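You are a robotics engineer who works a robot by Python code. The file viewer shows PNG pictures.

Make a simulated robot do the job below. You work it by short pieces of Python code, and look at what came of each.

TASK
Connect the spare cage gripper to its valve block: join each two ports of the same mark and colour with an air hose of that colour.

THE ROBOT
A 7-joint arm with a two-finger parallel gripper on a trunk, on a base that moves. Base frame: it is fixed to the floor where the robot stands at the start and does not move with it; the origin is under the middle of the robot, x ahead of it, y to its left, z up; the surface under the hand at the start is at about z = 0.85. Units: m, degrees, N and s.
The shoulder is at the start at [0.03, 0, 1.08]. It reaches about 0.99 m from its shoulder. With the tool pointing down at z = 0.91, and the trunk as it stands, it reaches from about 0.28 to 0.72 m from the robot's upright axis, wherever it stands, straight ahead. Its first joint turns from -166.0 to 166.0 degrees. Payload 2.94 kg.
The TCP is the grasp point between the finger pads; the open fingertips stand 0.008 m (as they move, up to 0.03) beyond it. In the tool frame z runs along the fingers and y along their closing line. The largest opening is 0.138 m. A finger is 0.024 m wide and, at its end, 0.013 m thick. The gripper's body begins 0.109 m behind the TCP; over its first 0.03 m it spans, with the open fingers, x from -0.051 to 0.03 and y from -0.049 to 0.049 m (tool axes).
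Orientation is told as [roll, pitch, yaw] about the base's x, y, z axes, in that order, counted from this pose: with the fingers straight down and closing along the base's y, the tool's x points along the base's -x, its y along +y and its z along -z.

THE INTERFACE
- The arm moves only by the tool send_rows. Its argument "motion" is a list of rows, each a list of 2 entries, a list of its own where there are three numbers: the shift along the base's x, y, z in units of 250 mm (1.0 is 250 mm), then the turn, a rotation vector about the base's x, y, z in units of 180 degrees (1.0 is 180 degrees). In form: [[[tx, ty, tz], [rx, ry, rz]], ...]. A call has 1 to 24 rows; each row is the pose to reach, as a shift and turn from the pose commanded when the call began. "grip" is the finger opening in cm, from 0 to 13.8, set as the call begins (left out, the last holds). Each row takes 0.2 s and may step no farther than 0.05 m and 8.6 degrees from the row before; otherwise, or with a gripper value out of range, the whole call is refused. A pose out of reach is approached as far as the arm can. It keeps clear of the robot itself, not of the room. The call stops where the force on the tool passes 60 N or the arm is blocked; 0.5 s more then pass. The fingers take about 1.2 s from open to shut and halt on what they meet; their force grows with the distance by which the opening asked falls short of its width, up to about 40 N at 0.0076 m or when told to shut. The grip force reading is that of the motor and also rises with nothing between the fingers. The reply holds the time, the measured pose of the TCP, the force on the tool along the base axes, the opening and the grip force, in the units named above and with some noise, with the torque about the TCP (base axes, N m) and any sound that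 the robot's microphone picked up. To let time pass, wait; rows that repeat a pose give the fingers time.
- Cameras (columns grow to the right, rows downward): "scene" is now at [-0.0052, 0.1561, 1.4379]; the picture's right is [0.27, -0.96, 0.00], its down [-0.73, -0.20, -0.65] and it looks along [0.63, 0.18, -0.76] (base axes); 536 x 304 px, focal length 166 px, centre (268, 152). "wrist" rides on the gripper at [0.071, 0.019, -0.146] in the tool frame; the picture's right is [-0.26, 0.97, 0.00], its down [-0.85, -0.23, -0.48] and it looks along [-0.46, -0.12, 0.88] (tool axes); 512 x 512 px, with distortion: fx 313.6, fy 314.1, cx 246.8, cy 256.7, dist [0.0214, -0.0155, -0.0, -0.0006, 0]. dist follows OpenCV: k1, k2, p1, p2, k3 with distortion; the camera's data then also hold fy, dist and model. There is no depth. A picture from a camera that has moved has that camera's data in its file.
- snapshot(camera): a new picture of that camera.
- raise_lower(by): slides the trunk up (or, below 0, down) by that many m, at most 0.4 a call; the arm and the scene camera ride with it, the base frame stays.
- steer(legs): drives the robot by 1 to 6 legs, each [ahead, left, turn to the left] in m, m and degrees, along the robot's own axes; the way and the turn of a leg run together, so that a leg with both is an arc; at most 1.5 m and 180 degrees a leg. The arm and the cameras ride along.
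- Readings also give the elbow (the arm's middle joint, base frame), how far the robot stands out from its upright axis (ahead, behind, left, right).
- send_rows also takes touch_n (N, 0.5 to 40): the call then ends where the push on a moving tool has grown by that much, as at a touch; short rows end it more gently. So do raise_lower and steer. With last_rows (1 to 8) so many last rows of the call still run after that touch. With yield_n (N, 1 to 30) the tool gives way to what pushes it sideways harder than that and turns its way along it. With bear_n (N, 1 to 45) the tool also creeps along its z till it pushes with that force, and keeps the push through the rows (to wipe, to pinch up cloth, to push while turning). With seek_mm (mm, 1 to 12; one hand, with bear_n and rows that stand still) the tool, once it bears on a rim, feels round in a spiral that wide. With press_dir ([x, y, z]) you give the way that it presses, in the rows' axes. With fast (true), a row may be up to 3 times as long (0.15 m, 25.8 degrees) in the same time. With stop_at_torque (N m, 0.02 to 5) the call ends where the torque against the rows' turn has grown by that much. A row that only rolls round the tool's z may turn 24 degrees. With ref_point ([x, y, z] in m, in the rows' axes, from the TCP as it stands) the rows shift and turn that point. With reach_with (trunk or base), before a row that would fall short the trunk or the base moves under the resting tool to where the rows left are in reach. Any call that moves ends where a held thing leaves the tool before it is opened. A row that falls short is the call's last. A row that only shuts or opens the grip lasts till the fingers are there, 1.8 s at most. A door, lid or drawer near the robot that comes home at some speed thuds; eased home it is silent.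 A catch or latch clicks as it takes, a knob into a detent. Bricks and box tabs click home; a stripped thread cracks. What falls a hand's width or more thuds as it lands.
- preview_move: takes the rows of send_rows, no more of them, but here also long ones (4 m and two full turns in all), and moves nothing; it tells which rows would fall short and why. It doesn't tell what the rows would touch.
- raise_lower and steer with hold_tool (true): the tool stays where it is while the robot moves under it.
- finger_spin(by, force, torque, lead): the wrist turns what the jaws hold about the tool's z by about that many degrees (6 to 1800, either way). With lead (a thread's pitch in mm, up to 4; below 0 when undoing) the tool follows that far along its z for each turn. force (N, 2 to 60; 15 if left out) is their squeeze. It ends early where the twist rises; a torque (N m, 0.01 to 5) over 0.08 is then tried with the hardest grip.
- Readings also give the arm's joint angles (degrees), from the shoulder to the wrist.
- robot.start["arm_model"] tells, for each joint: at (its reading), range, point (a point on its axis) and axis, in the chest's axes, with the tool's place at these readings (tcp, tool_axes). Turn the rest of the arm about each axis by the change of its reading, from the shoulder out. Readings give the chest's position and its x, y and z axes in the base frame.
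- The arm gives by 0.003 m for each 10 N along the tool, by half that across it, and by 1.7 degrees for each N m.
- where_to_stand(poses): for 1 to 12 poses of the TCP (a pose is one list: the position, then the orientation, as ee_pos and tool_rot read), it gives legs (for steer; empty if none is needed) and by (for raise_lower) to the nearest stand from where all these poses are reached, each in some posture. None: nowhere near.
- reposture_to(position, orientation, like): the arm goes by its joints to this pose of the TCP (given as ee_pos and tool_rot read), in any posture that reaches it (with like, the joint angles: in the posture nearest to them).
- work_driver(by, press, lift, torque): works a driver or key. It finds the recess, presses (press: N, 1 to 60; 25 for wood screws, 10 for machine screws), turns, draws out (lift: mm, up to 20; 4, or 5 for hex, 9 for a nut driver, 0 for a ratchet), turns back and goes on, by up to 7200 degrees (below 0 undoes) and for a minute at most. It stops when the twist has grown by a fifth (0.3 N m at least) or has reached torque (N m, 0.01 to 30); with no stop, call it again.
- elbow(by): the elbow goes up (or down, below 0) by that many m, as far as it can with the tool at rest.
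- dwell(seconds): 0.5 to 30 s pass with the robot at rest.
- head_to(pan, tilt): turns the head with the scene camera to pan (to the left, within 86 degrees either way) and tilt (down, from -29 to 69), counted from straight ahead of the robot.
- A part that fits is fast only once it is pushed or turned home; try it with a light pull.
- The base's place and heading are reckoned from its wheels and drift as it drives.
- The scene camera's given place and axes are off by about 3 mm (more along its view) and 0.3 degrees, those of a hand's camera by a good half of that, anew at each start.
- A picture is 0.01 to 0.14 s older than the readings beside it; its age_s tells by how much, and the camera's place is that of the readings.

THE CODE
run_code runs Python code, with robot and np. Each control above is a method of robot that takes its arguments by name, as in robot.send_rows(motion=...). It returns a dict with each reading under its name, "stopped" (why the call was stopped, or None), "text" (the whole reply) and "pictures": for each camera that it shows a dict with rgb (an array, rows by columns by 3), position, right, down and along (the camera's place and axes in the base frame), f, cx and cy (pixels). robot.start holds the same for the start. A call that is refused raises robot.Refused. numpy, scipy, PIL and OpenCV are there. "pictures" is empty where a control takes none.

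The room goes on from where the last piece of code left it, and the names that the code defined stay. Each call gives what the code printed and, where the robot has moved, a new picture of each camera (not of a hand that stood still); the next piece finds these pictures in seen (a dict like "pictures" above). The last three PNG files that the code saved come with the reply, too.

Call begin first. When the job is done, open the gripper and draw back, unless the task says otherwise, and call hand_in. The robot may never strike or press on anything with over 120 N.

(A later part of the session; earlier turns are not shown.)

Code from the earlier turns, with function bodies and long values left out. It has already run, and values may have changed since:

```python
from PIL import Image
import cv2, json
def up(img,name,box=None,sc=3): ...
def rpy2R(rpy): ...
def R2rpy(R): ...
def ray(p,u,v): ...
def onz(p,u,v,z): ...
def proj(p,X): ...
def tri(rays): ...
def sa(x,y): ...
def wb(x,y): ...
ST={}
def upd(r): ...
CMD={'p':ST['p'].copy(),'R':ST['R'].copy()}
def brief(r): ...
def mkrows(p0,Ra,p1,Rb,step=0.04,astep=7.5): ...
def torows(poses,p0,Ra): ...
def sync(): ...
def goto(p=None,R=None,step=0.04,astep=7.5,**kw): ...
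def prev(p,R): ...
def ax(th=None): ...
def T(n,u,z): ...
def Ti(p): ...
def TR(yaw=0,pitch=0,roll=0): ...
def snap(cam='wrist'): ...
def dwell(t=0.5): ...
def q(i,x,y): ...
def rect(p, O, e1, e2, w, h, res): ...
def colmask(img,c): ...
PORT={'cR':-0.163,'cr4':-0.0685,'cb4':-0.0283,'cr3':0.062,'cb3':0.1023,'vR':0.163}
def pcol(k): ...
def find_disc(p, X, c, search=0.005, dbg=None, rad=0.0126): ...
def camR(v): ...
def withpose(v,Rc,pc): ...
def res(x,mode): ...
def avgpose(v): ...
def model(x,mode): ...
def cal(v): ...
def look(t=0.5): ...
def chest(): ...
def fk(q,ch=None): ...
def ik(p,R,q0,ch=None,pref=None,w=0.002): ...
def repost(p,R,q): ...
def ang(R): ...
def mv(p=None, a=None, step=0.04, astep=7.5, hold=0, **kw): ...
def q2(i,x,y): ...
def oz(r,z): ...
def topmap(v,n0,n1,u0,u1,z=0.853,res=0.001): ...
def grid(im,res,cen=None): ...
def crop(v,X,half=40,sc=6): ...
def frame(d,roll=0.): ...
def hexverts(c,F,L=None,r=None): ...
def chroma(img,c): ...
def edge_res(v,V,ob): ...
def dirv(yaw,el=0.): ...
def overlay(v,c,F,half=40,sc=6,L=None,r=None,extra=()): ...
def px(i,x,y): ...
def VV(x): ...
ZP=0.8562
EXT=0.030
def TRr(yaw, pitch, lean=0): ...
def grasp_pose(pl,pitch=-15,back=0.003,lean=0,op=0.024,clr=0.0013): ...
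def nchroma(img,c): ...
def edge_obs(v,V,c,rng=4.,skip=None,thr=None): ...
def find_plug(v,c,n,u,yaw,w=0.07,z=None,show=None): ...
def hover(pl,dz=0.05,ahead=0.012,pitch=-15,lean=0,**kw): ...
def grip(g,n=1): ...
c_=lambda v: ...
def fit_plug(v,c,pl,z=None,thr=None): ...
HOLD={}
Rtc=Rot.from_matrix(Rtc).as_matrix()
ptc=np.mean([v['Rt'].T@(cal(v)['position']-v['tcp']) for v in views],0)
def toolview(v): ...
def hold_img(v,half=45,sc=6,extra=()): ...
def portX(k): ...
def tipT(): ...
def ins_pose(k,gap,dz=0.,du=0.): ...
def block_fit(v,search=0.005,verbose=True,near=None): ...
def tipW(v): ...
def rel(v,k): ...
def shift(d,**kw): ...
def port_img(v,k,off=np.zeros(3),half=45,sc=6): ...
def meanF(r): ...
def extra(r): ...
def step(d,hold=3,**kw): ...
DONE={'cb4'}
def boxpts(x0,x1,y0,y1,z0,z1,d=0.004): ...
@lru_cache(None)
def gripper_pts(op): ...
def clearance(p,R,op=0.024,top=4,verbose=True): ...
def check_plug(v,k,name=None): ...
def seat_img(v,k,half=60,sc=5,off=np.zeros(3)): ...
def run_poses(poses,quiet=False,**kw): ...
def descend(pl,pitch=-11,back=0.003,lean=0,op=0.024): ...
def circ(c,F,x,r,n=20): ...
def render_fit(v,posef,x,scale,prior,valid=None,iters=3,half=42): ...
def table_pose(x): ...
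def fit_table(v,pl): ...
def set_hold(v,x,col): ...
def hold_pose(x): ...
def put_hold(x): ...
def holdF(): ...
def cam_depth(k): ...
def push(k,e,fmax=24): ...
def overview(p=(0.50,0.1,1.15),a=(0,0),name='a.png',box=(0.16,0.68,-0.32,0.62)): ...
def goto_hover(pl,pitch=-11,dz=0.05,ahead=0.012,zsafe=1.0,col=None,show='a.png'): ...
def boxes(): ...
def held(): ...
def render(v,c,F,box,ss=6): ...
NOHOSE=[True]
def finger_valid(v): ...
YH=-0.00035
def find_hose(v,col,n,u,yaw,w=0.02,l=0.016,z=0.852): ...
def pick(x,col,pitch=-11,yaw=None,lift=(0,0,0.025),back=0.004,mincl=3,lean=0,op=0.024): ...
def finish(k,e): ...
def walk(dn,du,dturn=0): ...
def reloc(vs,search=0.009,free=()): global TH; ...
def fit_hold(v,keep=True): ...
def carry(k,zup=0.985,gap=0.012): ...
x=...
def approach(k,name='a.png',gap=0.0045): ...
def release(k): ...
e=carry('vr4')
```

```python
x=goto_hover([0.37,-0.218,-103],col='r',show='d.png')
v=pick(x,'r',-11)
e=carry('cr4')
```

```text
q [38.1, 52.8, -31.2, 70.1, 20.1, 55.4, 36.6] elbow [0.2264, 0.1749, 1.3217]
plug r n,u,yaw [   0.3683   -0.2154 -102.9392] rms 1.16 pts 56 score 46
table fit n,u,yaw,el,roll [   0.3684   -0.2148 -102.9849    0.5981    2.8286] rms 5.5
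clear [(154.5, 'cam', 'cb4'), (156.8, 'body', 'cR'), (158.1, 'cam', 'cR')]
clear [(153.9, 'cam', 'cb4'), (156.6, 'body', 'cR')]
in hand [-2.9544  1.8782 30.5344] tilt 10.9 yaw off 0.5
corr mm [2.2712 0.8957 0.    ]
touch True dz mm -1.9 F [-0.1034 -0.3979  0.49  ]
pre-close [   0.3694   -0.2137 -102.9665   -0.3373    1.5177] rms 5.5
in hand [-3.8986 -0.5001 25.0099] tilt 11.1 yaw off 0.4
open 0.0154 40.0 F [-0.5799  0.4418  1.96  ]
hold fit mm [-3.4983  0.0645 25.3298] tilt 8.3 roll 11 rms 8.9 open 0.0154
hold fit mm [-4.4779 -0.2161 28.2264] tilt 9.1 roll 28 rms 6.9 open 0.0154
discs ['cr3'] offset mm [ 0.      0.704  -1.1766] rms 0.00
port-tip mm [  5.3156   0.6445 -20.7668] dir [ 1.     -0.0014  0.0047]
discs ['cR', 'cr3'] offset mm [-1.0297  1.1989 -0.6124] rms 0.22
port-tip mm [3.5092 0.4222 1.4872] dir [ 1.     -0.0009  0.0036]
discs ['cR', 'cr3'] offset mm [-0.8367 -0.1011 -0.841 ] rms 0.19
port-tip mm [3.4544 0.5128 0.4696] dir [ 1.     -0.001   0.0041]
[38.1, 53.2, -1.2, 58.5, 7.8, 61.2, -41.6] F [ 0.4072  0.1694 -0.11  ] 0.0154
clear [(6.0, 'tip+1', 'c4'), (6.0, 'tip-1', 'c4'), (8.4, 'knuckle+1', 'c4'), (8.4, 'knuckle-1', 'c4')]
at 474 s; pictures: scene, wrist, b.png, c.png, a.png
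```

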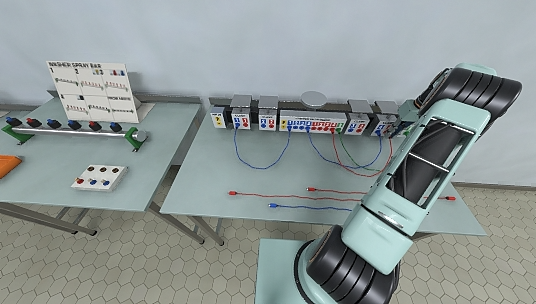

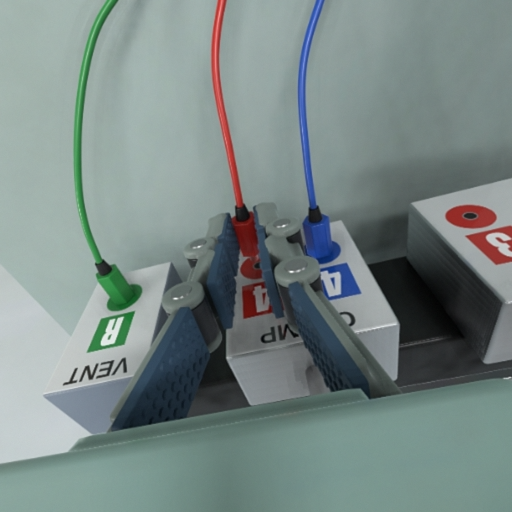

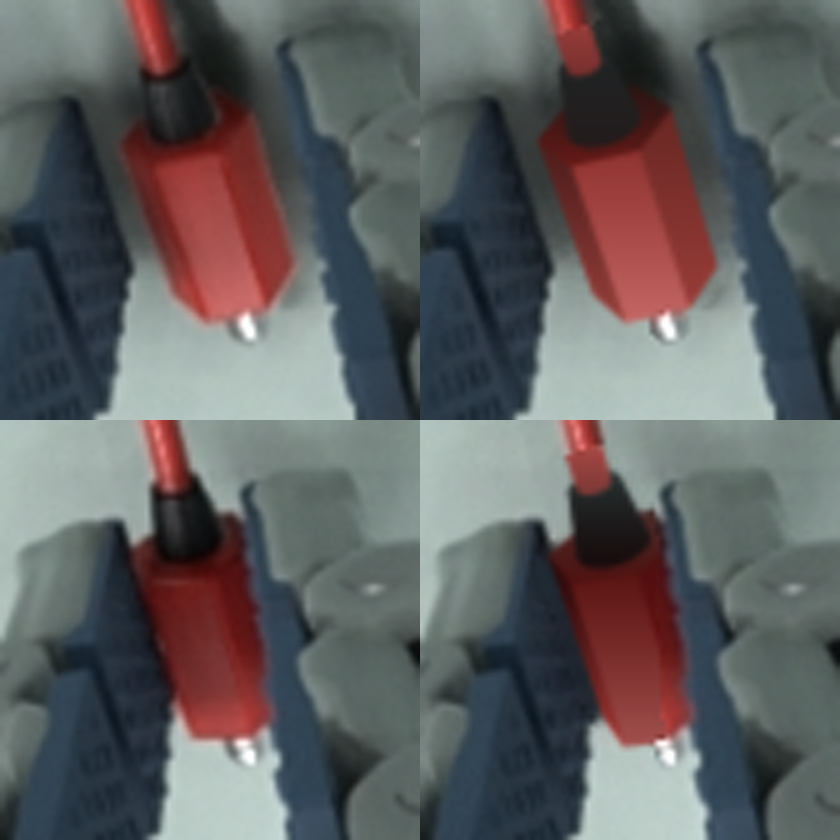

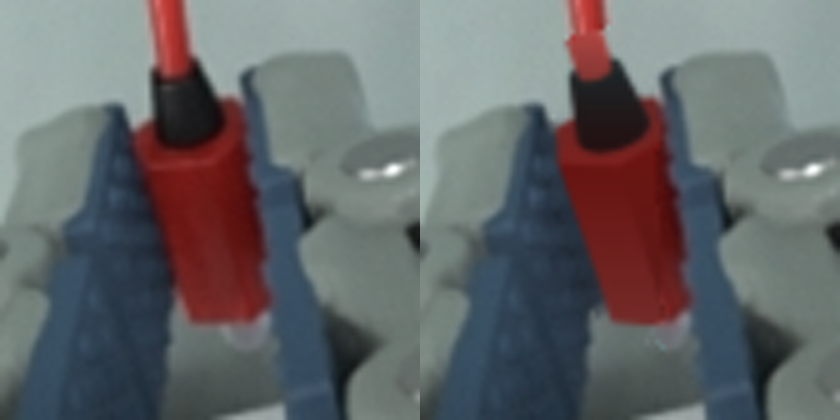

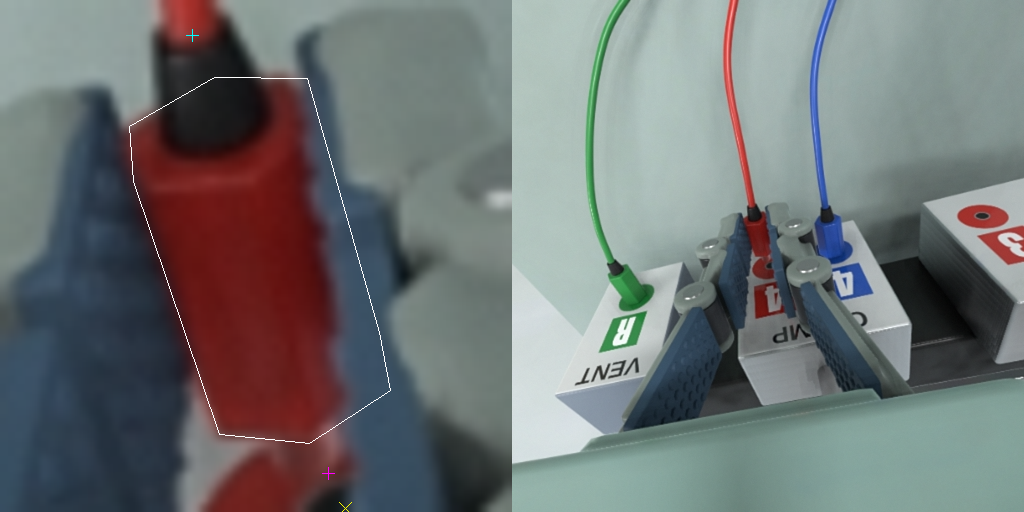

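```python
def fit_hold(v,keep=True):
    tv=toolview(v); op=v['open']; valid=finger_valid(v); x0=HOLD['x0']; los=x0[:3]-ptc; los/=np.linalg.norm(los); best=None
    r0=min(28,np.degrees(np.arccos(min(1,op/0.0161)))); rolled=op<0.0158
    for nh in (False,True):
      NOHOSE[0]=nh
      for rl in ([r0,-r0] if rolled else [0]):
        xs=HOLD['x'].copy(); xs[4]=rl; xs[1]=YH; dl=0.001*r0/20 if rolled else 0
        o=render_fit(tv,hold_pose,xs,np.array([2e-4,2e-4,2e-4,1,3]),lambda x:[((x[:3]-x0[:3])@los-dl)/(0.0004 if rolled else 0.0002),(x[1]-YH)/0.0002,(x[3]-x0[3])/1.0,(x[4]-rl)/(3 if rolled else 30)],valid=valid,iters=2)
        if best is None or o[1]<best[1]: best=o
    NOHOSE[0]=False
    x,rms,im=best
    print('hold fit mm',x[:3]*1000,'tilt %.1f roll %.0f rms %.1f open %.4f'%(x[3],x[4],rms,op))
    if keep: put_hold(x)
    return im
e[2]-=0.0008
if finish('cr4',e): x=goto_hover([0.313,-0.255,-90],col='r')
```

```text
| ['heard: snap']
0:(-0.5 -0.2 -0.1) 2:(-0.7 0.5 1.0) 4:(-2.5 0.0 0.0) 6:(-5.1 0.9 0.1) 8:(-6.5 1.2 1.8) 10:(-8.6 1.0 2.0) 12:(-11.2 2.5 1.7) 14:(-12.4 1.8 1.6) 16:(-11.7 2.3 2.4)SNAP 18:(-13.4 1.9 1.0) 20:(-17.2 1.9 3.3)
seated depth [-10.3482  -0.9011   0.4721] snap True
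pull [ 3.4352 -3.4456 -0.83  ] depth [-9.1624  0.3972 -1.5021]
rest [-0.2101 -2.5336 -0.19  ]
NOT OK 0.0147
at 485 s; pictures: scene, wrist, b.png
```

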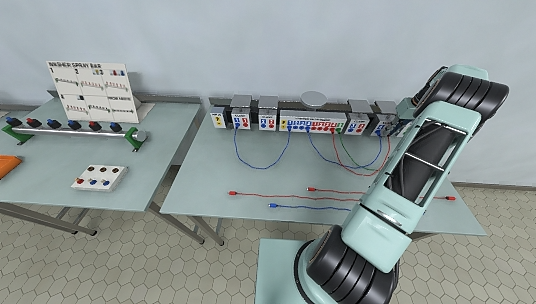

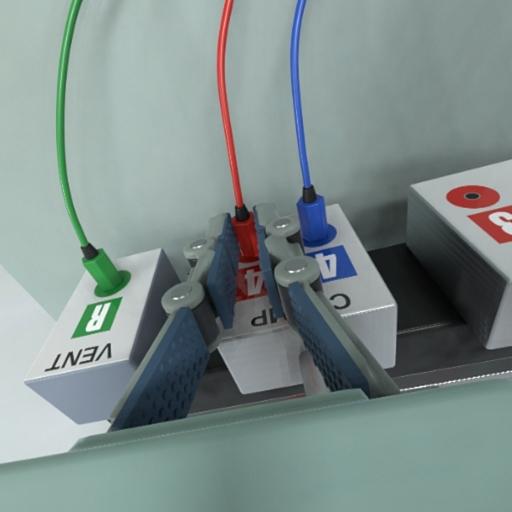

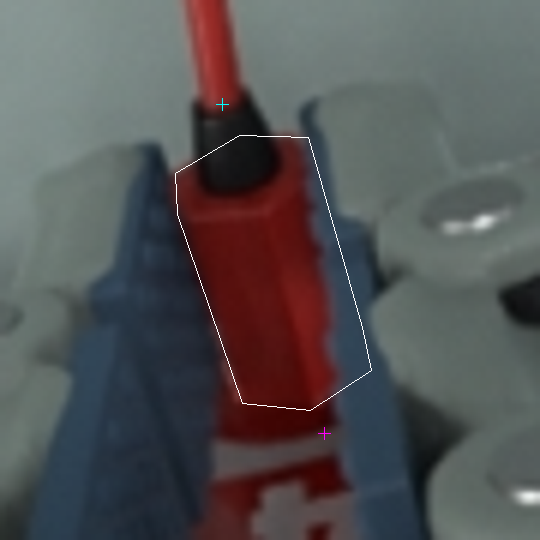

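```python
def img_shift(v1,v2,k):
    # shift of the label under the held plug between two pictures, in px
    c=proj(v1,portX(k)+[0,0,0.022]); x0,y0=int(c[0])-11,int(c[1])-14
    a=v1['rgb'][y0:y0+28,x0:x0+20].astype(np.float32); b=v2['rgb'][y0-10:y0+38,x0-6:x0+26].astype(np.float32)
    a=cv2.resize(a,None,fx=4,fy=4,interpolation=cv2.INTER_CUBIC); b=cv2.resize(b,None,fx=4,fy=4,interpolation=cv2.INTER_CUBIC)
    m=cv2.matchTemplate(b,a,cv2.TM_CCOEFF_NORMED); iy,ix=np.unravel_index(m.argmax(),m.shape); return np.array([ix/4-6,iy/4-10])
v=look(0); print(img_shift(ST['vseat'],v,'cr4'),img_shift(ST['v'],ST['vseat'],'cr4'))
r=step([-0.003,0,0]); print(meanF(r)); v=look(0); print(img_shift(ST['vseat'],v,'cr4')); print(block_fit(v),block_fit(ST['vseat']))
r=step([0.003,0,0]); print(meanF(r))
```

```text
[0.  0.5] [0.75 8.75]
[ 5.0618 -3.7233 -1.2   ]
[0.   0.75]
discs ['cR', 'cr3'] offset mm [-1.1463  0.5963 -0.163 ] rms 0.22
discs ['cR', 'cr3'] offset mm [-1.3049  0.1655 -1.0035] rms 0.34
[-0.0011  0.0006 -0.0002] [-0.0013  0.0002 -0.001 ]
[ 0.2353 -2.5441 -0.36  ]
at 487 s; pictures: scene, wrist
```

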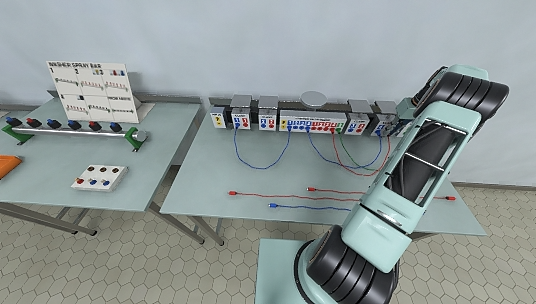

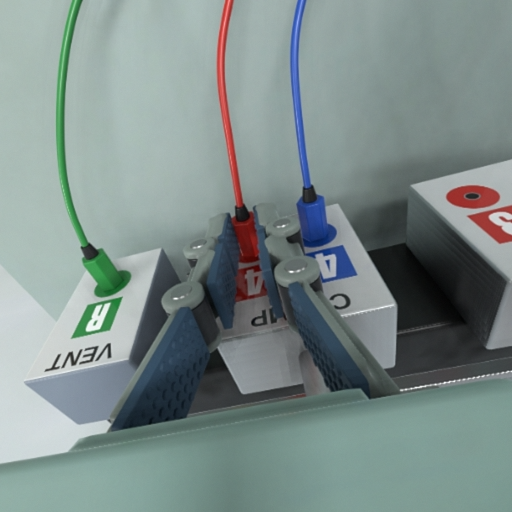

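```python
def push(k,e,fmax=24):
    step([e[0]-0.002,e[1],e[2]],hold=1); cmd=-0.002; snapped=False; log=[]
    for i in range(20):
        r=step([0.002,0,0],hold=2); cmd+=0.002; F=meanF(r); dep=cmd+F[0]/1700
        sn=any('snap' in l or 'click' in l for l in extra(r)); snapped|=sn
        log.append('%.0f:(%.1f %.1f %.1f)%s'%(cmd*1000,*F,'SNAP' if sn else ''))
        if not snapped and -F[0]>7.5 and dep<0.0015:
            print(' '.join(log)); print('MISS',cam_depth(k)[0]*1000); step([-(cmd+0.003),0,0]); return False
        if (snapped and -F[0]>17) or -F[0]>fmax or np.hypot(F[1],F[2])>12: break
    print(' '.join(log)); e1,v,off=cam_depth(k); print('seated depth',e1*1000,'snap',snapped); ST['vseat']=v
    for i in range(4):
        r=step([F[0]/(1900 if i==0 else 2200),0,0],hold=2); F=meanF(r)
        if abs(F[0])<1.2: break
    if not snapped: print('NO SNAP',F); return False
    r=step([-0.0022,0,0],hold=2); Fp=meanF(r); sh=img_shift(ST['vseat'],look(0),k); print('pull',Fp,'label shift px',sh)
    r=step([0.0026,0,0],hold=2); F2=meanF(r)
    if np.hypot(F2[1],F2[2])>1.5: r=step([0,F2[1]/3000,F2[2]/3000],hold=2); F2=meanF(r)
    print('rest',F2)
    return Fp[0]>1.8 and abs(sh[1])<1.3 and e1[0]<-0.0075
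step([0,-0.0008,0]); v=release('cr4'); Image.fromarray(np.hstack([seat_img(v,'cr4',half=51,sc=5),v['rgb'][:510]])).save('d.png')
x=goto_hover([0.313,-0.255,-90],col='r',show='e.png')
```

```text
released 0.0194 0.1 [-0.1134 -0.5079 -0.05  ] []
q [47.8, 50.4, -25.1, 72.0, 17.8, 51.4, 17.6] elbow [0.1928, 0.1356, 1.3362]
plug r n,u,yaw [  0.3118  -0.2508 -90.1224] rms 1.09 pts 57 score 47
table fit n,u,yaw,el,roll [  0.3119  -0.2504 -89.9978   1.0232   2.5514] rms 5.6
clear [(223.4, 'body', 'cR'), (228.8, 'cam', 'cR'), (229.2, 'cam', 'cr4')]
at 497 s; pictures: scene, wrist, d.png, e.png
```

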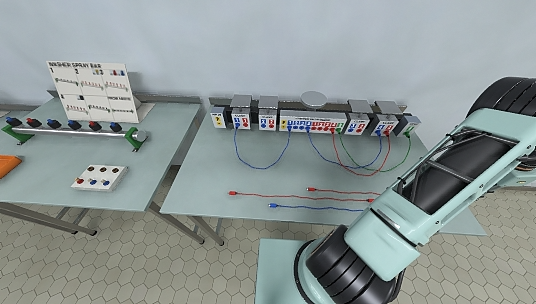

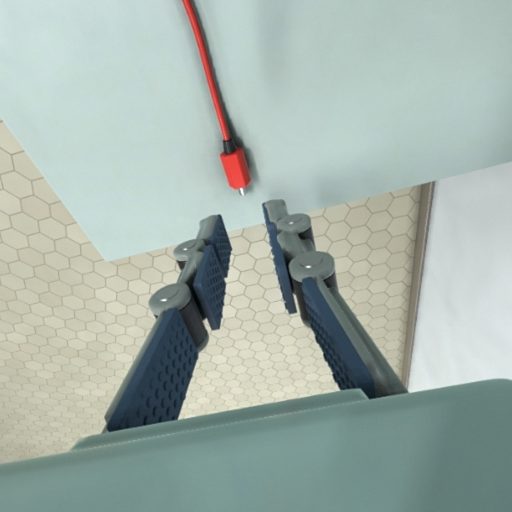

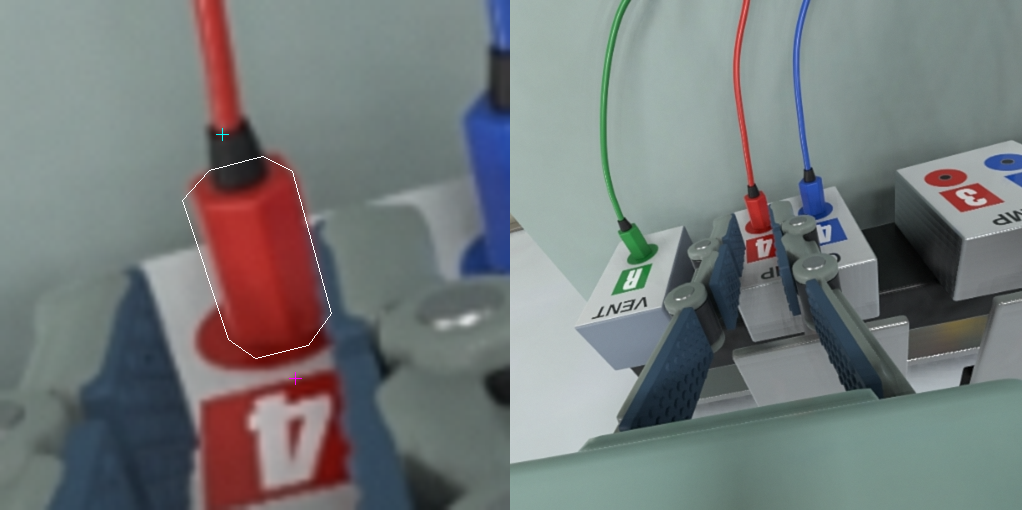

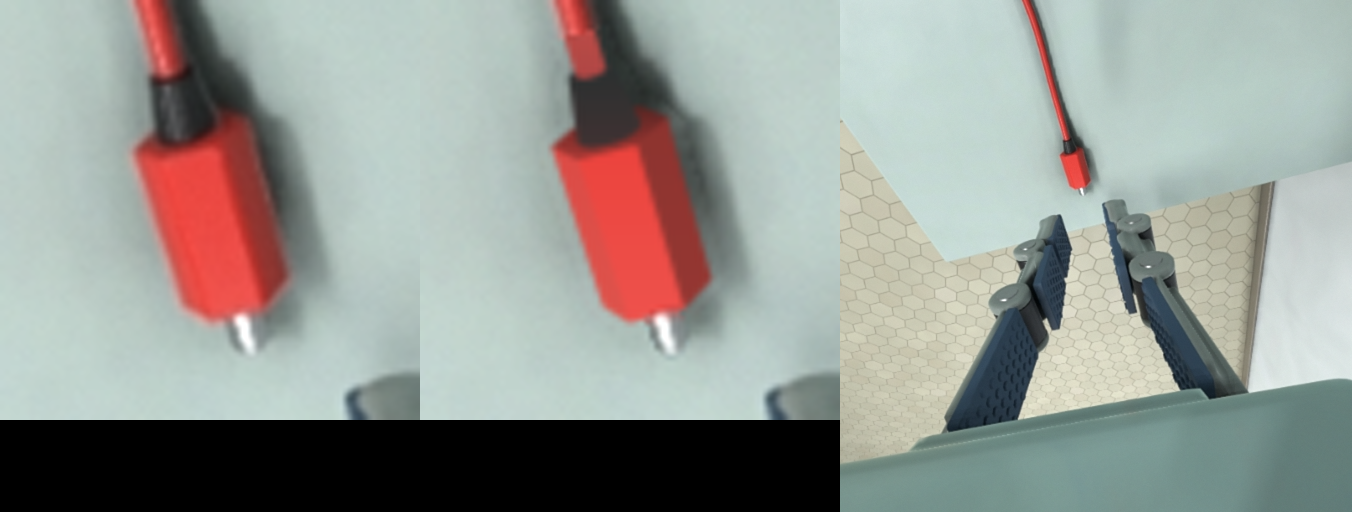

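```python
def pick(x,col,pitch=-11,yaw=None,lift=(0,0,0.025),back=0.004,mincl=3,lean=0,op=0.024):
    global ZP
    pl=np.array([x[0],x[1],x[2] if yaw is None else yaw])
    p,R=grasp_pose(pl,pitch,back,lean,op,0)
    if min(clearance(p,R,op,top=2),clearance(p+[0,0,0.02],R,op,verbose=False))<mincl: raise Exception('not clear')
    r=goto(p+[0,0,0.02],R,quiet=True,step=0.02)
    r=goto(p+[0,0,0.004],R,step=0.004,touch_n=4.0,quiet=True)
    if r['stopped']: print('EARLY TOUCH',Ti(ST['p']-p)*1000); raise Exception('early touch')
    tf=lambda v,x:render_fit(v,table_pose,np.array(x,float),np.array([2e-4,2e-4,1,1,3]),lambda x:[x[3]/4,x[4]/8],iters=2)
    v=look(); x2,rms,im=tf(v,x); set_hold(v,x2,col)
    cc=HOLD['pre']; ey=cc[1]-YH; ex=cc@HOLD['d']-np.array([0,0,EXT])@HOLD['d']-back
    corr=R[:,1]*np.clip(ey,-0.003,0.003)+dirv(pl[2])*np.clip(ex,-0.003,0.003); corr[2]=0
    r=goto(CMD['p']+corr,quiet=True)
    r=goto(CMD['p']-[0,0,0.009],step=0.001,touch_n=2.5,quiet=True); st=r['stopped']; r=dwell(); dz=(ST['p']-p)[2]
    print('corr mm',corr*1000,'touch',bool(st),'dz mm %.1f'%(dz*1000),'F',meanF(r))
    if not st or abs(dz)>0.003: raise Exception('odd touch')
    v=look(0); v=withpose(v,v['Rt']@Rtc,v['tcp']+v['Rt']@ptc); Z0=ZP
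    try:
        ZP=Z0+dz+0.0004; x2,rms,im=tf(v,x2); print('pre-close',x2,'rms %.1f'%rms); set_hold(v,x2,col)
    finally: ZP=Z0
    r=grip(0); print('open',r['opening'],r['finger_force'],'F',meanF(r))
    r=shift(lift,step=0.008,quiet=True)
    v2=look(); im2=fit_hold(v2); Image.fromarray(np.vstack([im,im2])).save('b.png')
    return v2
v=pick(x,'r',-11)
e=carry('cr3')
```

```text
clear [(223.4, 'body', 'cR'), (228.9, 'cam', 'cR')]
in hand [-2.8221  0.4785 31.0117] tilt 11.3 yaw off -0.1
corr mm [0.6284 1.1669 0.    ] touch True dz mm -0.5 F [-0.3365 -0.1722  0.39  ]
pre-close [  0.3133  -0.2505 -90.0289   0.1561   1.4008] rms 5.4
in hand [-5.2534 -0.7716 26.5586] tilt 11.1 yaw off -0.0
open 0.0158 39.8 F [-0.3892 -0.071   0.2   ]
hold fit mm [-5.6867 -0.4919 26.7043] tilt 11.9 roll -1 rms 9.2 open 0.0158
hold fit mm [-5.7191 -0.4016 26.6225] tilt 10.8 roll 0 rms 6.1 open 0.0158
discs ['cr4', 'cb3', 'vR', 'vr4', 'vr3'] offset mm [-1.5405 -0.1008  0.1448] rms 0.19
port-tip mm [  5.7923  -0.3947 -18.3058] dir [ 0.9999 -0.002   0.0037]
discs ['cr4', 'cb4', 'cb3'] offset mm [-0.9883 -0.6269  0.0282] rms 0.14
port-tip mm [5.4688 0.4017 0.8049] dir [ 1.     -0.0026  0.0028]
discs ['cr4', 'cb4', 'cb3'] offset mm [-0.7744 -0.2338  0.1576] rms 0.13
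port-tip mm [ 5.4966  0.4905 -0.1841] dir [ 0.9999 -0.0018  0.0035]
[30.4, 39.8, 1.8, 84.0, 5.9, 46.9, -32.2] F [ 0.2584 -0.088   0.09  ] 0.0158
clear [(6.6, 'tip+1', 'c3'), (6.7, 'tip-1', 'c3'), (9.9, 'knuckle+1', 'c3'), (10.0, 'knuckle-1', 'c3')]
at 516 s; pictures: scene, wrist, b.png, c.png, a.png
```

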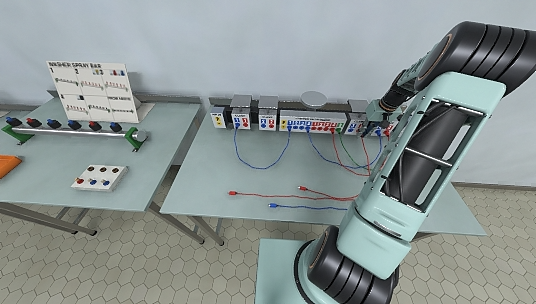

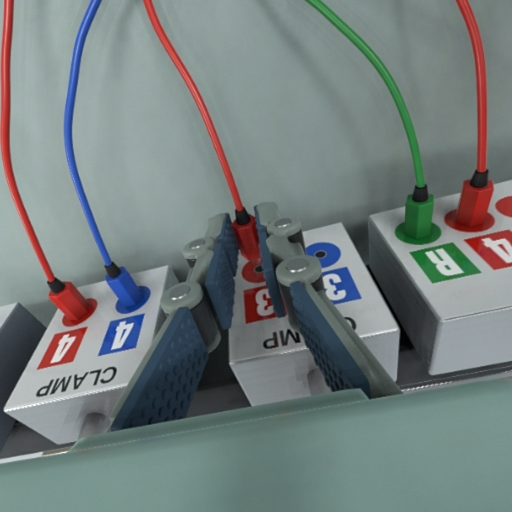

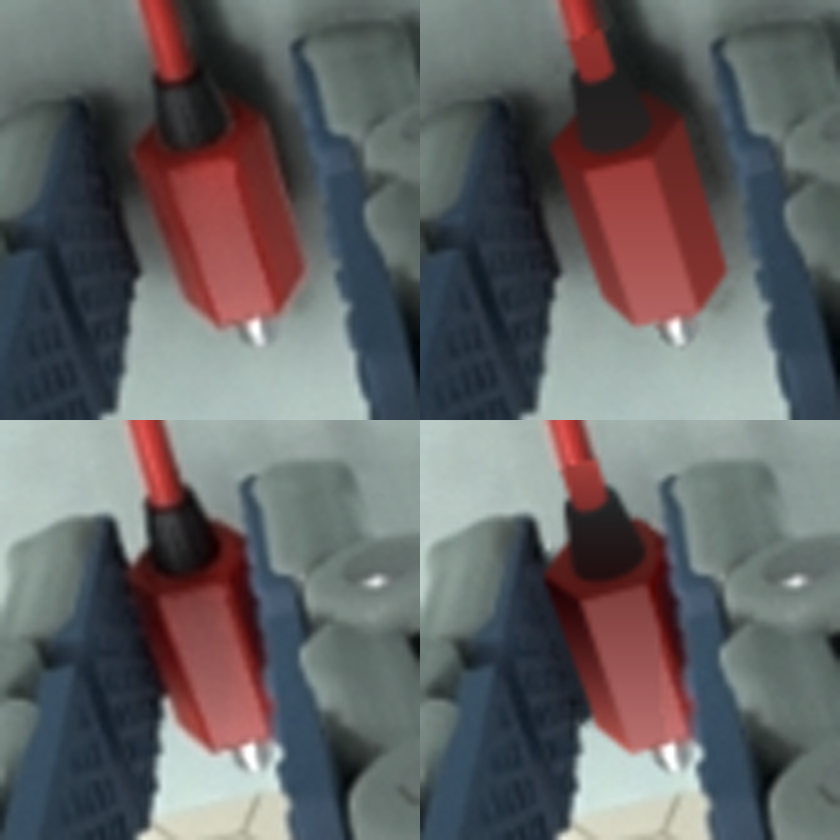

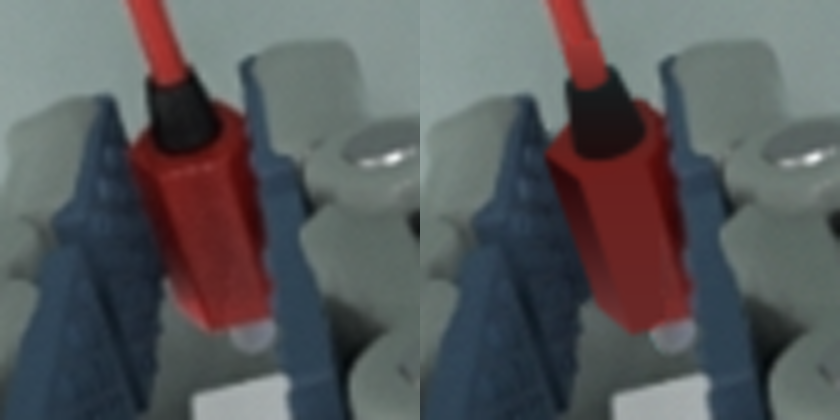

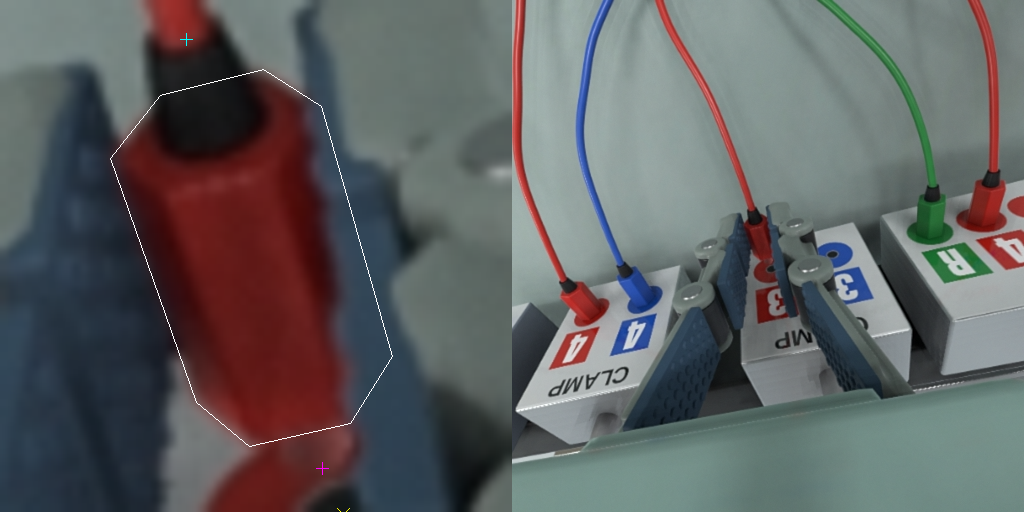

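```python
if finish('cr3',e): V=overview((0.42,0.27,1.18),(10,8),box=(0.16,0.68,-0.2,0.72))
```

```text
| ['heard: snap']
0:(0.3 -0.4 -0.1) 2:(-1.9 -1.4 -0.7) 4:(-4.4 -0.7 0.1) 6:(-5.4 -0.5 0.4) 8:(-8.1 0.3 0.8) 10:(-9.3 -0.1 1.0) 12:(-12.4 -0.6 0.6) 14:(-9.9 -0.0 0.4)SNAP 16:(-12.7 0.3 1.5) 18:(-15.8 0.7 2.1) 20:(-19.6 0.9 2.4)
no discs
seated depth [-8.9706 -0.116   1.4464] snap True
pull [ 2.5619 -3.0518 -2.16  ] label shift px [0.   0.75]
rest [-2.9901 -0.6721 -0.28  ]
OK 0.0158
released 0.0204 0.0 [-0.9339 -0.1034 -0.68  ] []
q [13.5, 8.1, 7.1, 92.7, -3.3, 87.1, -15.4] elbow [0.0496, 0.3287, 1.4814]
at 536 s; pictures: scene, wrist, b.png, a.png
```

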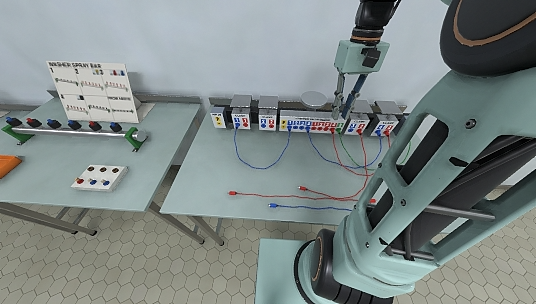

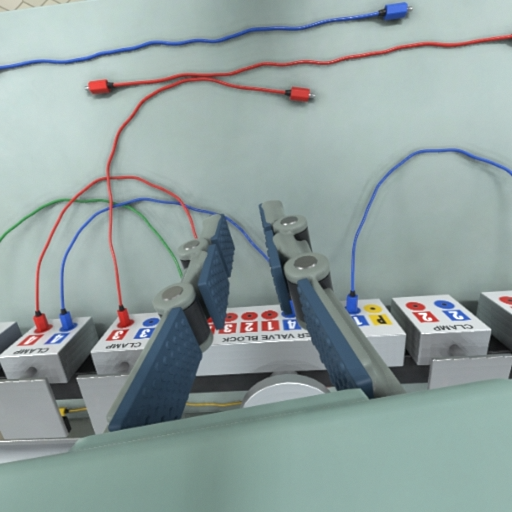

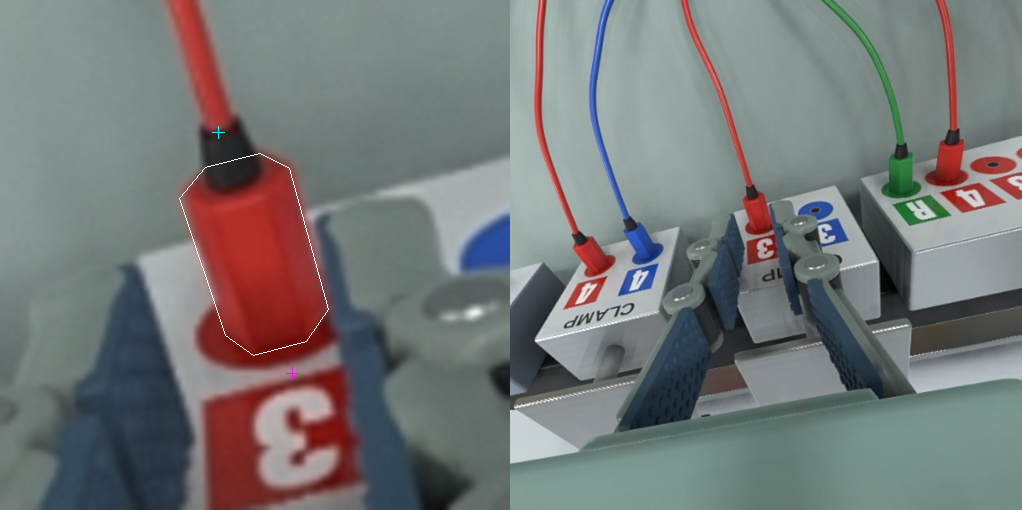

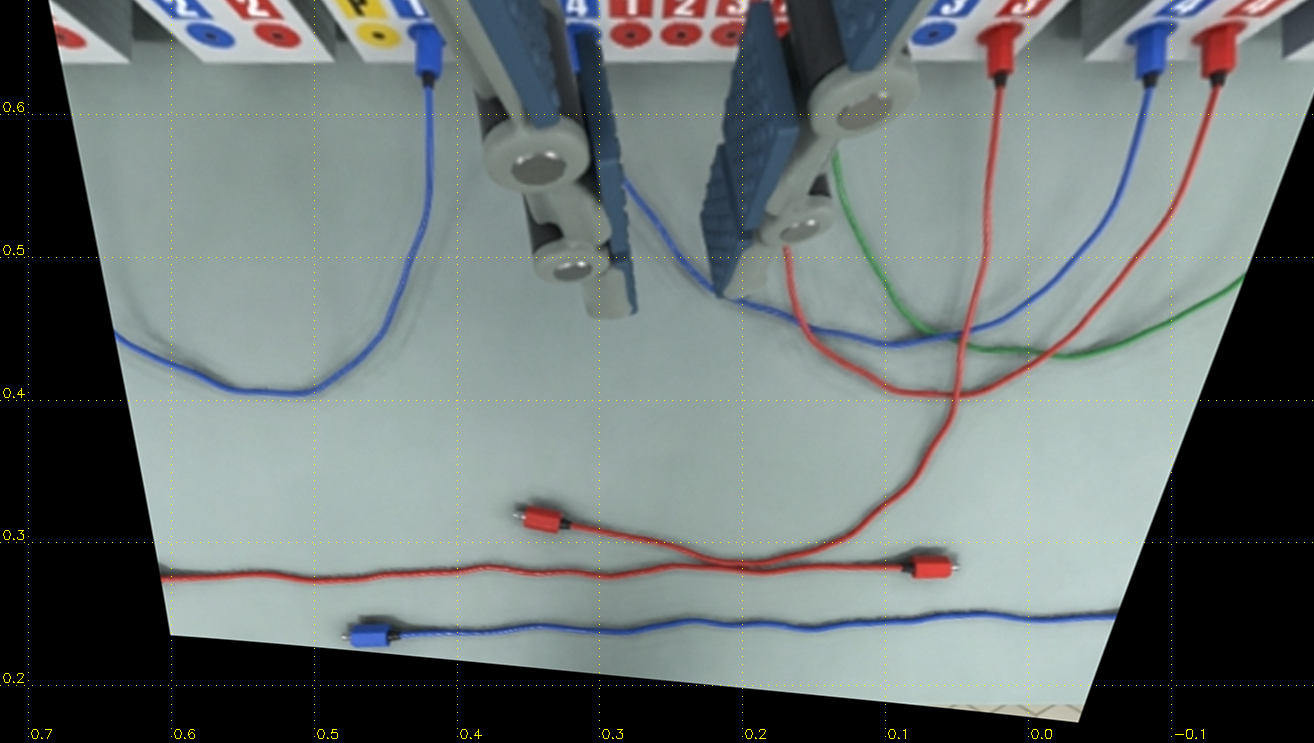

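```python
p,R=grasp_pose([0.316,0.34,80],-11,0.004,0,0.024,0); print(ik(p,R,ST['r']['joint angles']))
x=goto_hover([0.316,0.34,80],col='r',show='d.png')
v=pick(x,'r',-11)
e=carry('vr3')
```

```text
(array([  20.7667,   16.1068,   11.0013,  143.9714,   22.0981,   21.6135, -110.4554]), np.float64(1.192535710155008e-06), np.float64(0.00040982057153182363))
q [-15.9, 7.4, -24.1, 142.5, 26.3, 33.2, -109.7] elbow [0.0407, 0.349, 1.4843]
plug r n,u,yaw [ 0.3153  0.3404 78.7476] rms 0.86 pts 54 score 45
table fit n,u,yaw,el,roll [ 0.3153  0.3399 78.3868  0.6902  1.6468] rms 4.9
clear [(223.1, 'body', 'vb4'), (224.2, 'body', 'vb1'), (227.9, 'prox-1', 'vb4')]
clear [(223.1, 'body', 'vb4'), (224.6, 'body', 'vb1')]
in hand [-4.7439 -0.5904 31.1306] tilt 10.1 yaw off 0.1
corr mm [0.259  0.8632 0.    ] touch True dz mm -0.0 F [ 0.3389 -0.0926  0.15  ]
pre-close [ 0.3151  0.3417 78.2559  0.722   1.0773] rms 4.1
in hand [-4.2429 -0.1905 26.2073] tilt 10.3 yaw off -0.2
open 0.016 40.2 F [-0.2885  0.2562  0.14  ]
hold fit mm [-4.6858 -0.2849 26.131 ] tilt 10.8 roll 3 rms 5.6 open 0.0160
hold fit mm [-4.8181 -0.4506 26.1529] tilt 10.3 roll -0 rms 6.0 open 0.0160
discs ['cb3', 'vr1', 'vb3', 'vb2'] offset mm [-0.2954 -0.2859 -0.3344] rms 0.16
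port-tip mm [  5.3996   1.5833 -18.2291] dir [ 1.     -0.0022  0.001 ]
discs ['cr3', 'cb3', 'vr1', 'vb4', 'vb3'] offset mm [-0.511  -0.9872 -0.2441] rms 0.12
port-tip mm [ 4.4098 -0.0037  0.2348] dir [ 1.     -0.0025  0.0009]
[-12.0, 37.0, -34.2, 96.9, 32.6, 45.3, -36.2] F [ 0.0033 -0.2039  0.23  ] 0.016
clear [(1.6, 'tip-1', 'vr4'), (5.0, 'tip+1', 'valve'), (5.0, 'tip-1', 'valve'), (7.9, 'knuckle+1', 'valve')]
at 558 s; pictures: scene, wrist, b.png, c.png, a.png
```

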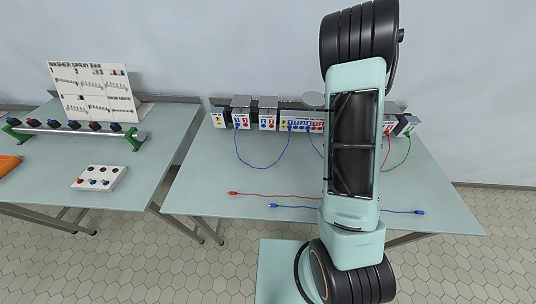

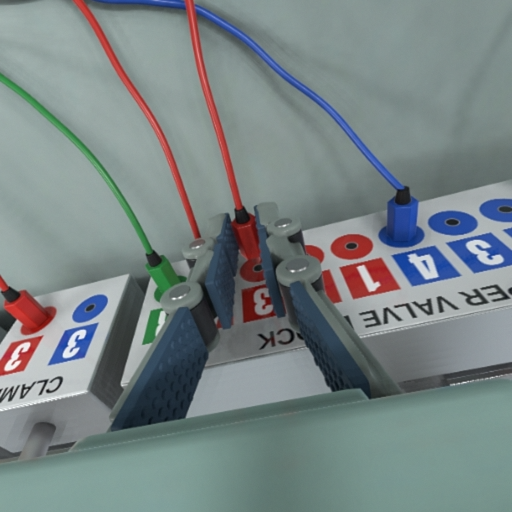

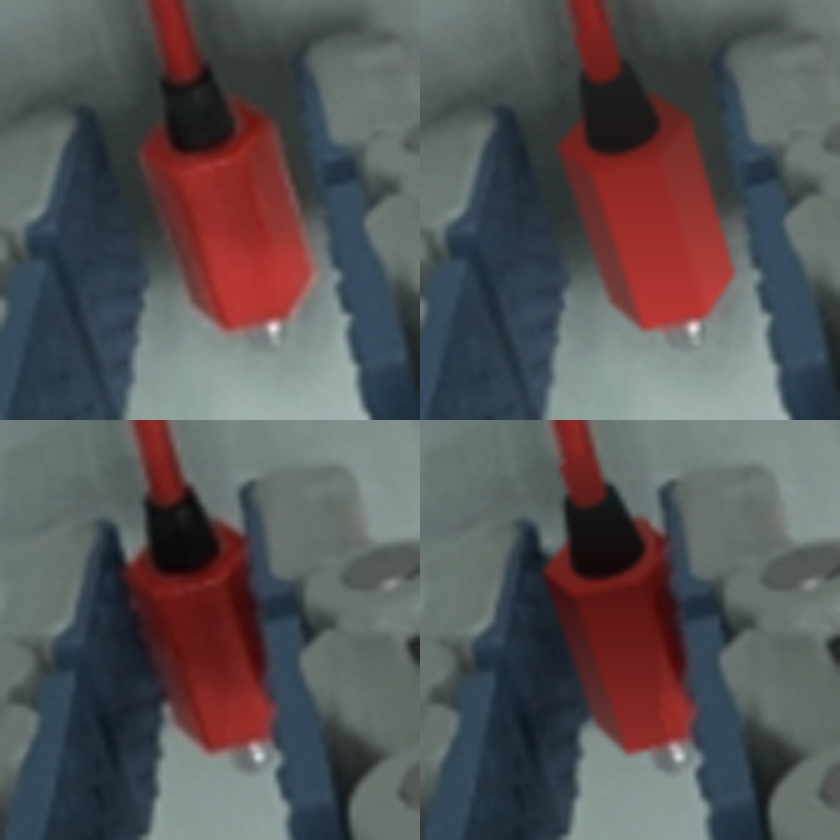

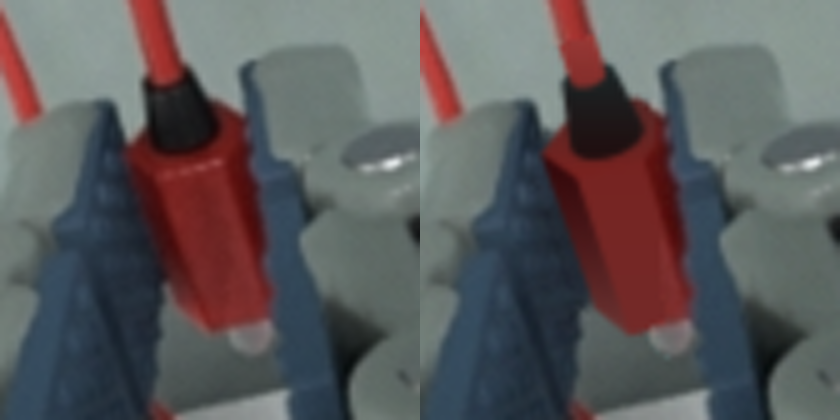

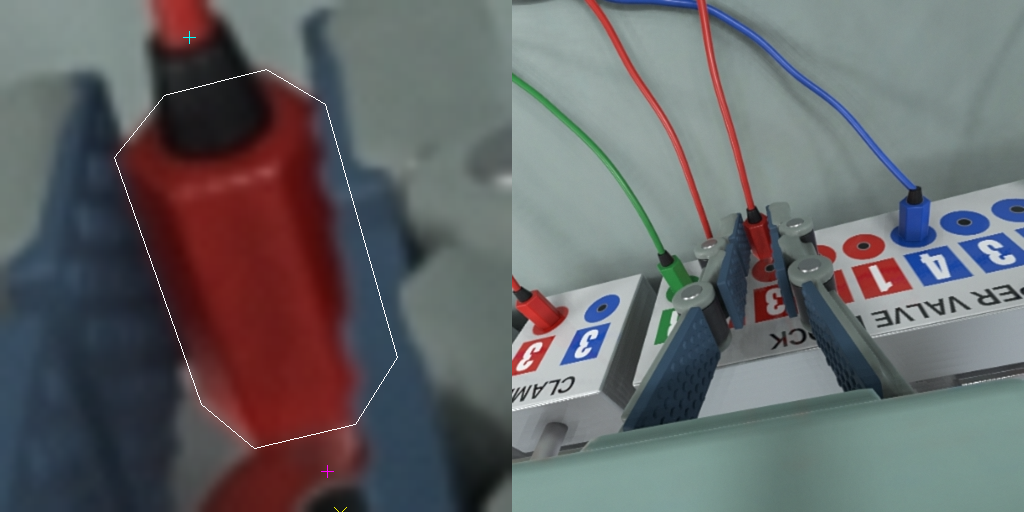

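```python
if finish('vr3',e): x=goto_hover([0.281,0.067,-90],col='r')
```

```text
| ['heard: snap']
0:(0.0 -0.6 -0.5) 2:(-1.2 -1.0 -0.2) 4:(-3.4 -2.3 0.0) 6:(-5.4 -2.4 0.9) 8:(-7.5 -2.6 1.2) 10:(-9.2 -1.4 1.3) 12:(-12.1 -0.2 2.2) 14:(-10.0 -0.3 1.1)SNAP 16:(-11.8 -0.1 1.2) 18:(-16.1 -0.3 2.9) 20:(-19.5 -0.6 2.9)
seated depth [-10.0015   0.1551   0.5457] snap True
pull [ 4.7399 -2.3732 -1.12  ] label shift px [0. 1.]
rest [-0.4871 -1.6594  0.4   ]
OK 0.016
released 0.0194 0.2 [-0.297  -0.0676  0.21  ] []
q [-15.5, 26.3, -63.9, 133.5, 32.7, 30.2, 18.4] elbow [0.1324, 0.3771, 1.4454]
plug r n,u,yaw [  0.2812   0.0709 -89.3059] rms 1.03 pts 57 score 46
table fit n,u,yaw,el,roll [  0.2814   0.0714 -89.163    0.8131   2.5047] rms 6.1
clear [(254.1, 'body', 'vR'), (255.1, 'body', 'cr3'), (258.2, 'body', 'vr4')]
at 579 s; pictures: scene, wrist, b.png, a.png
```

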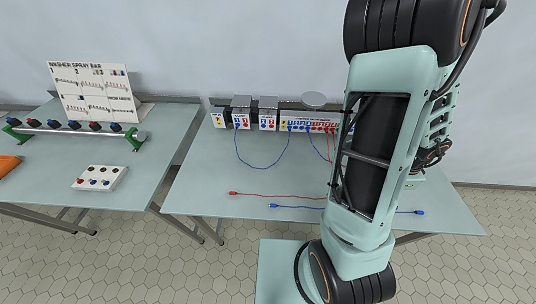

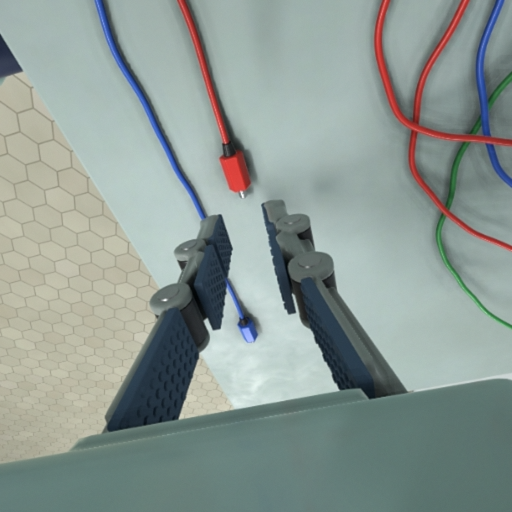

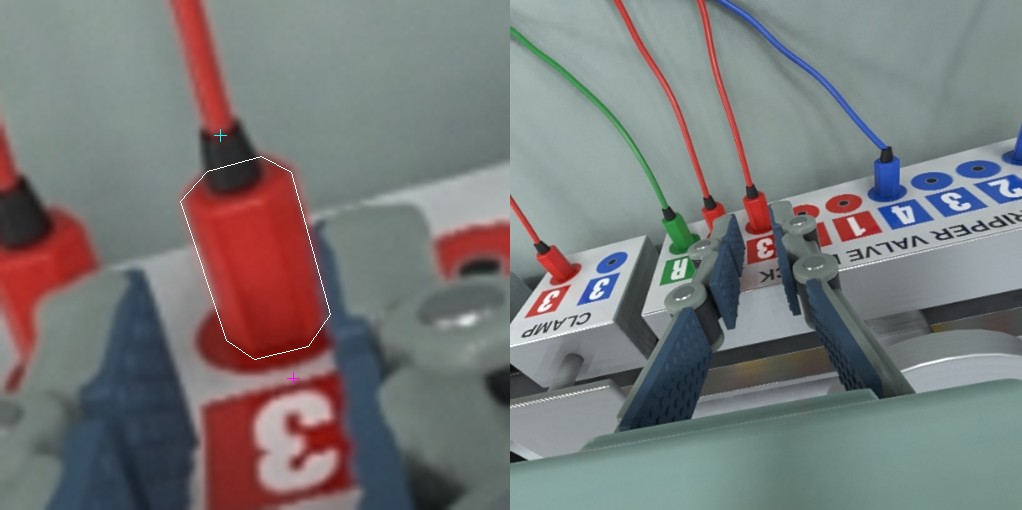

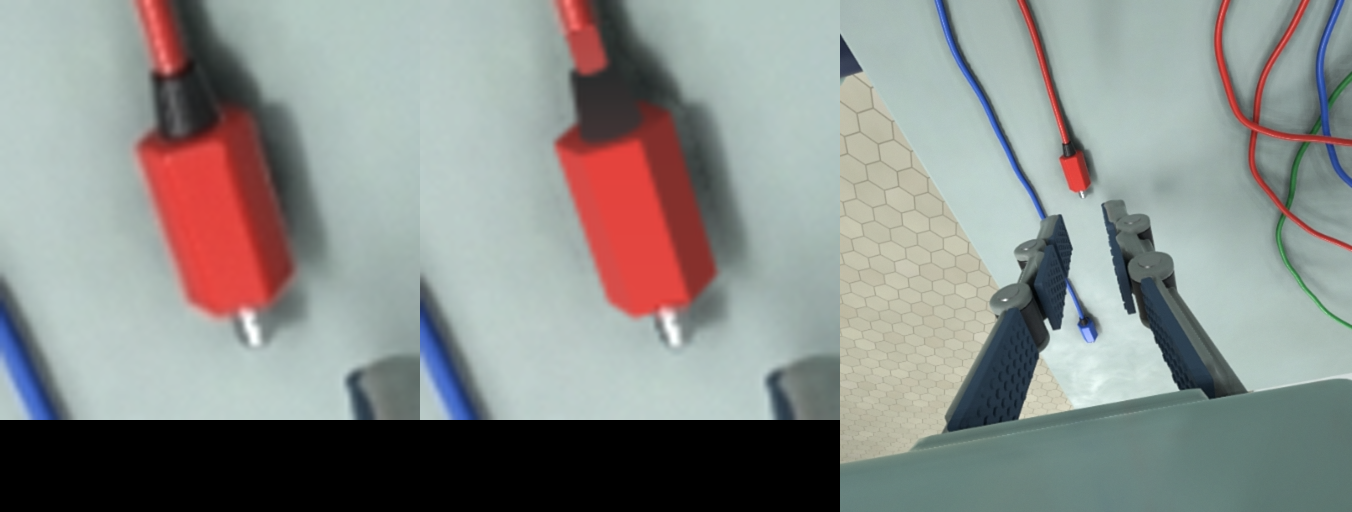

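```python
v=pick(x,'r',-11)
e=carry('vr2')
```

```text
clear [(254.1, 'body', 'vR'), (255.2, 'body', 'cr3')]
in hand [-3.1392 -1.0258 30.0098] tilt 10.2 yaw off 0.0
corr mm [-0.8397  0.7597  0.    ] touch True dz mm -1.1 F [0.5406 0.2873 0.91  ]
pre-close [  0.2817   0.0714 -88.8615   0.5138   1.6094] rms 5.3
in hand [-5.0279 -1.0216 26.2943] tilt 10.1 yaw off 0.3
open 0.0158 40.1 F [-0.2207  0.1828  0.21  ]
hold fit mm [-6.0048 -0.7589 27.9454] tilt 12.8 roll 19 rms 9.7 open 0.0151
hold fit mm [-5.9009 -0.5986 27.5878] tilt 12.3 roll 31 rms 6.3 open 0.0145
discs ['cb3', 'vb4', 'vb3', 'vb2', 'vb1'] offset mm [-0.3205 -0.3584  0.4201] rms 0.25
port-tip mm [  6.6361  -0.0153 -18.4384] dir [ 1.     -0.0019  0.0057]
discs ['cb3', 'vR', 'vb4', 'vb3', 'vb2'] offset mm [-1.5397  0.0337 -0.489 ] rms 0.37
port-tip mm [4.6608 0.5854 0.2287] dir [ 1.     -0.001   0.0067]
[-14.9, 34.2, -32.6, 101.5, 32.1, 40.1, -33.7] F [ 0.1121  0.2235 -0.01  ] 0.0145
clear [(3.2, 'tip-1', 'vr3'), (7.8, 'tip+1', 'valve'), (7.8, 'tip-1', 'valve'), (11.9, 'knuckle+1', 'valve')]
at 596 s; pictures: scene, wrist, b.png, c.png, a.png
```

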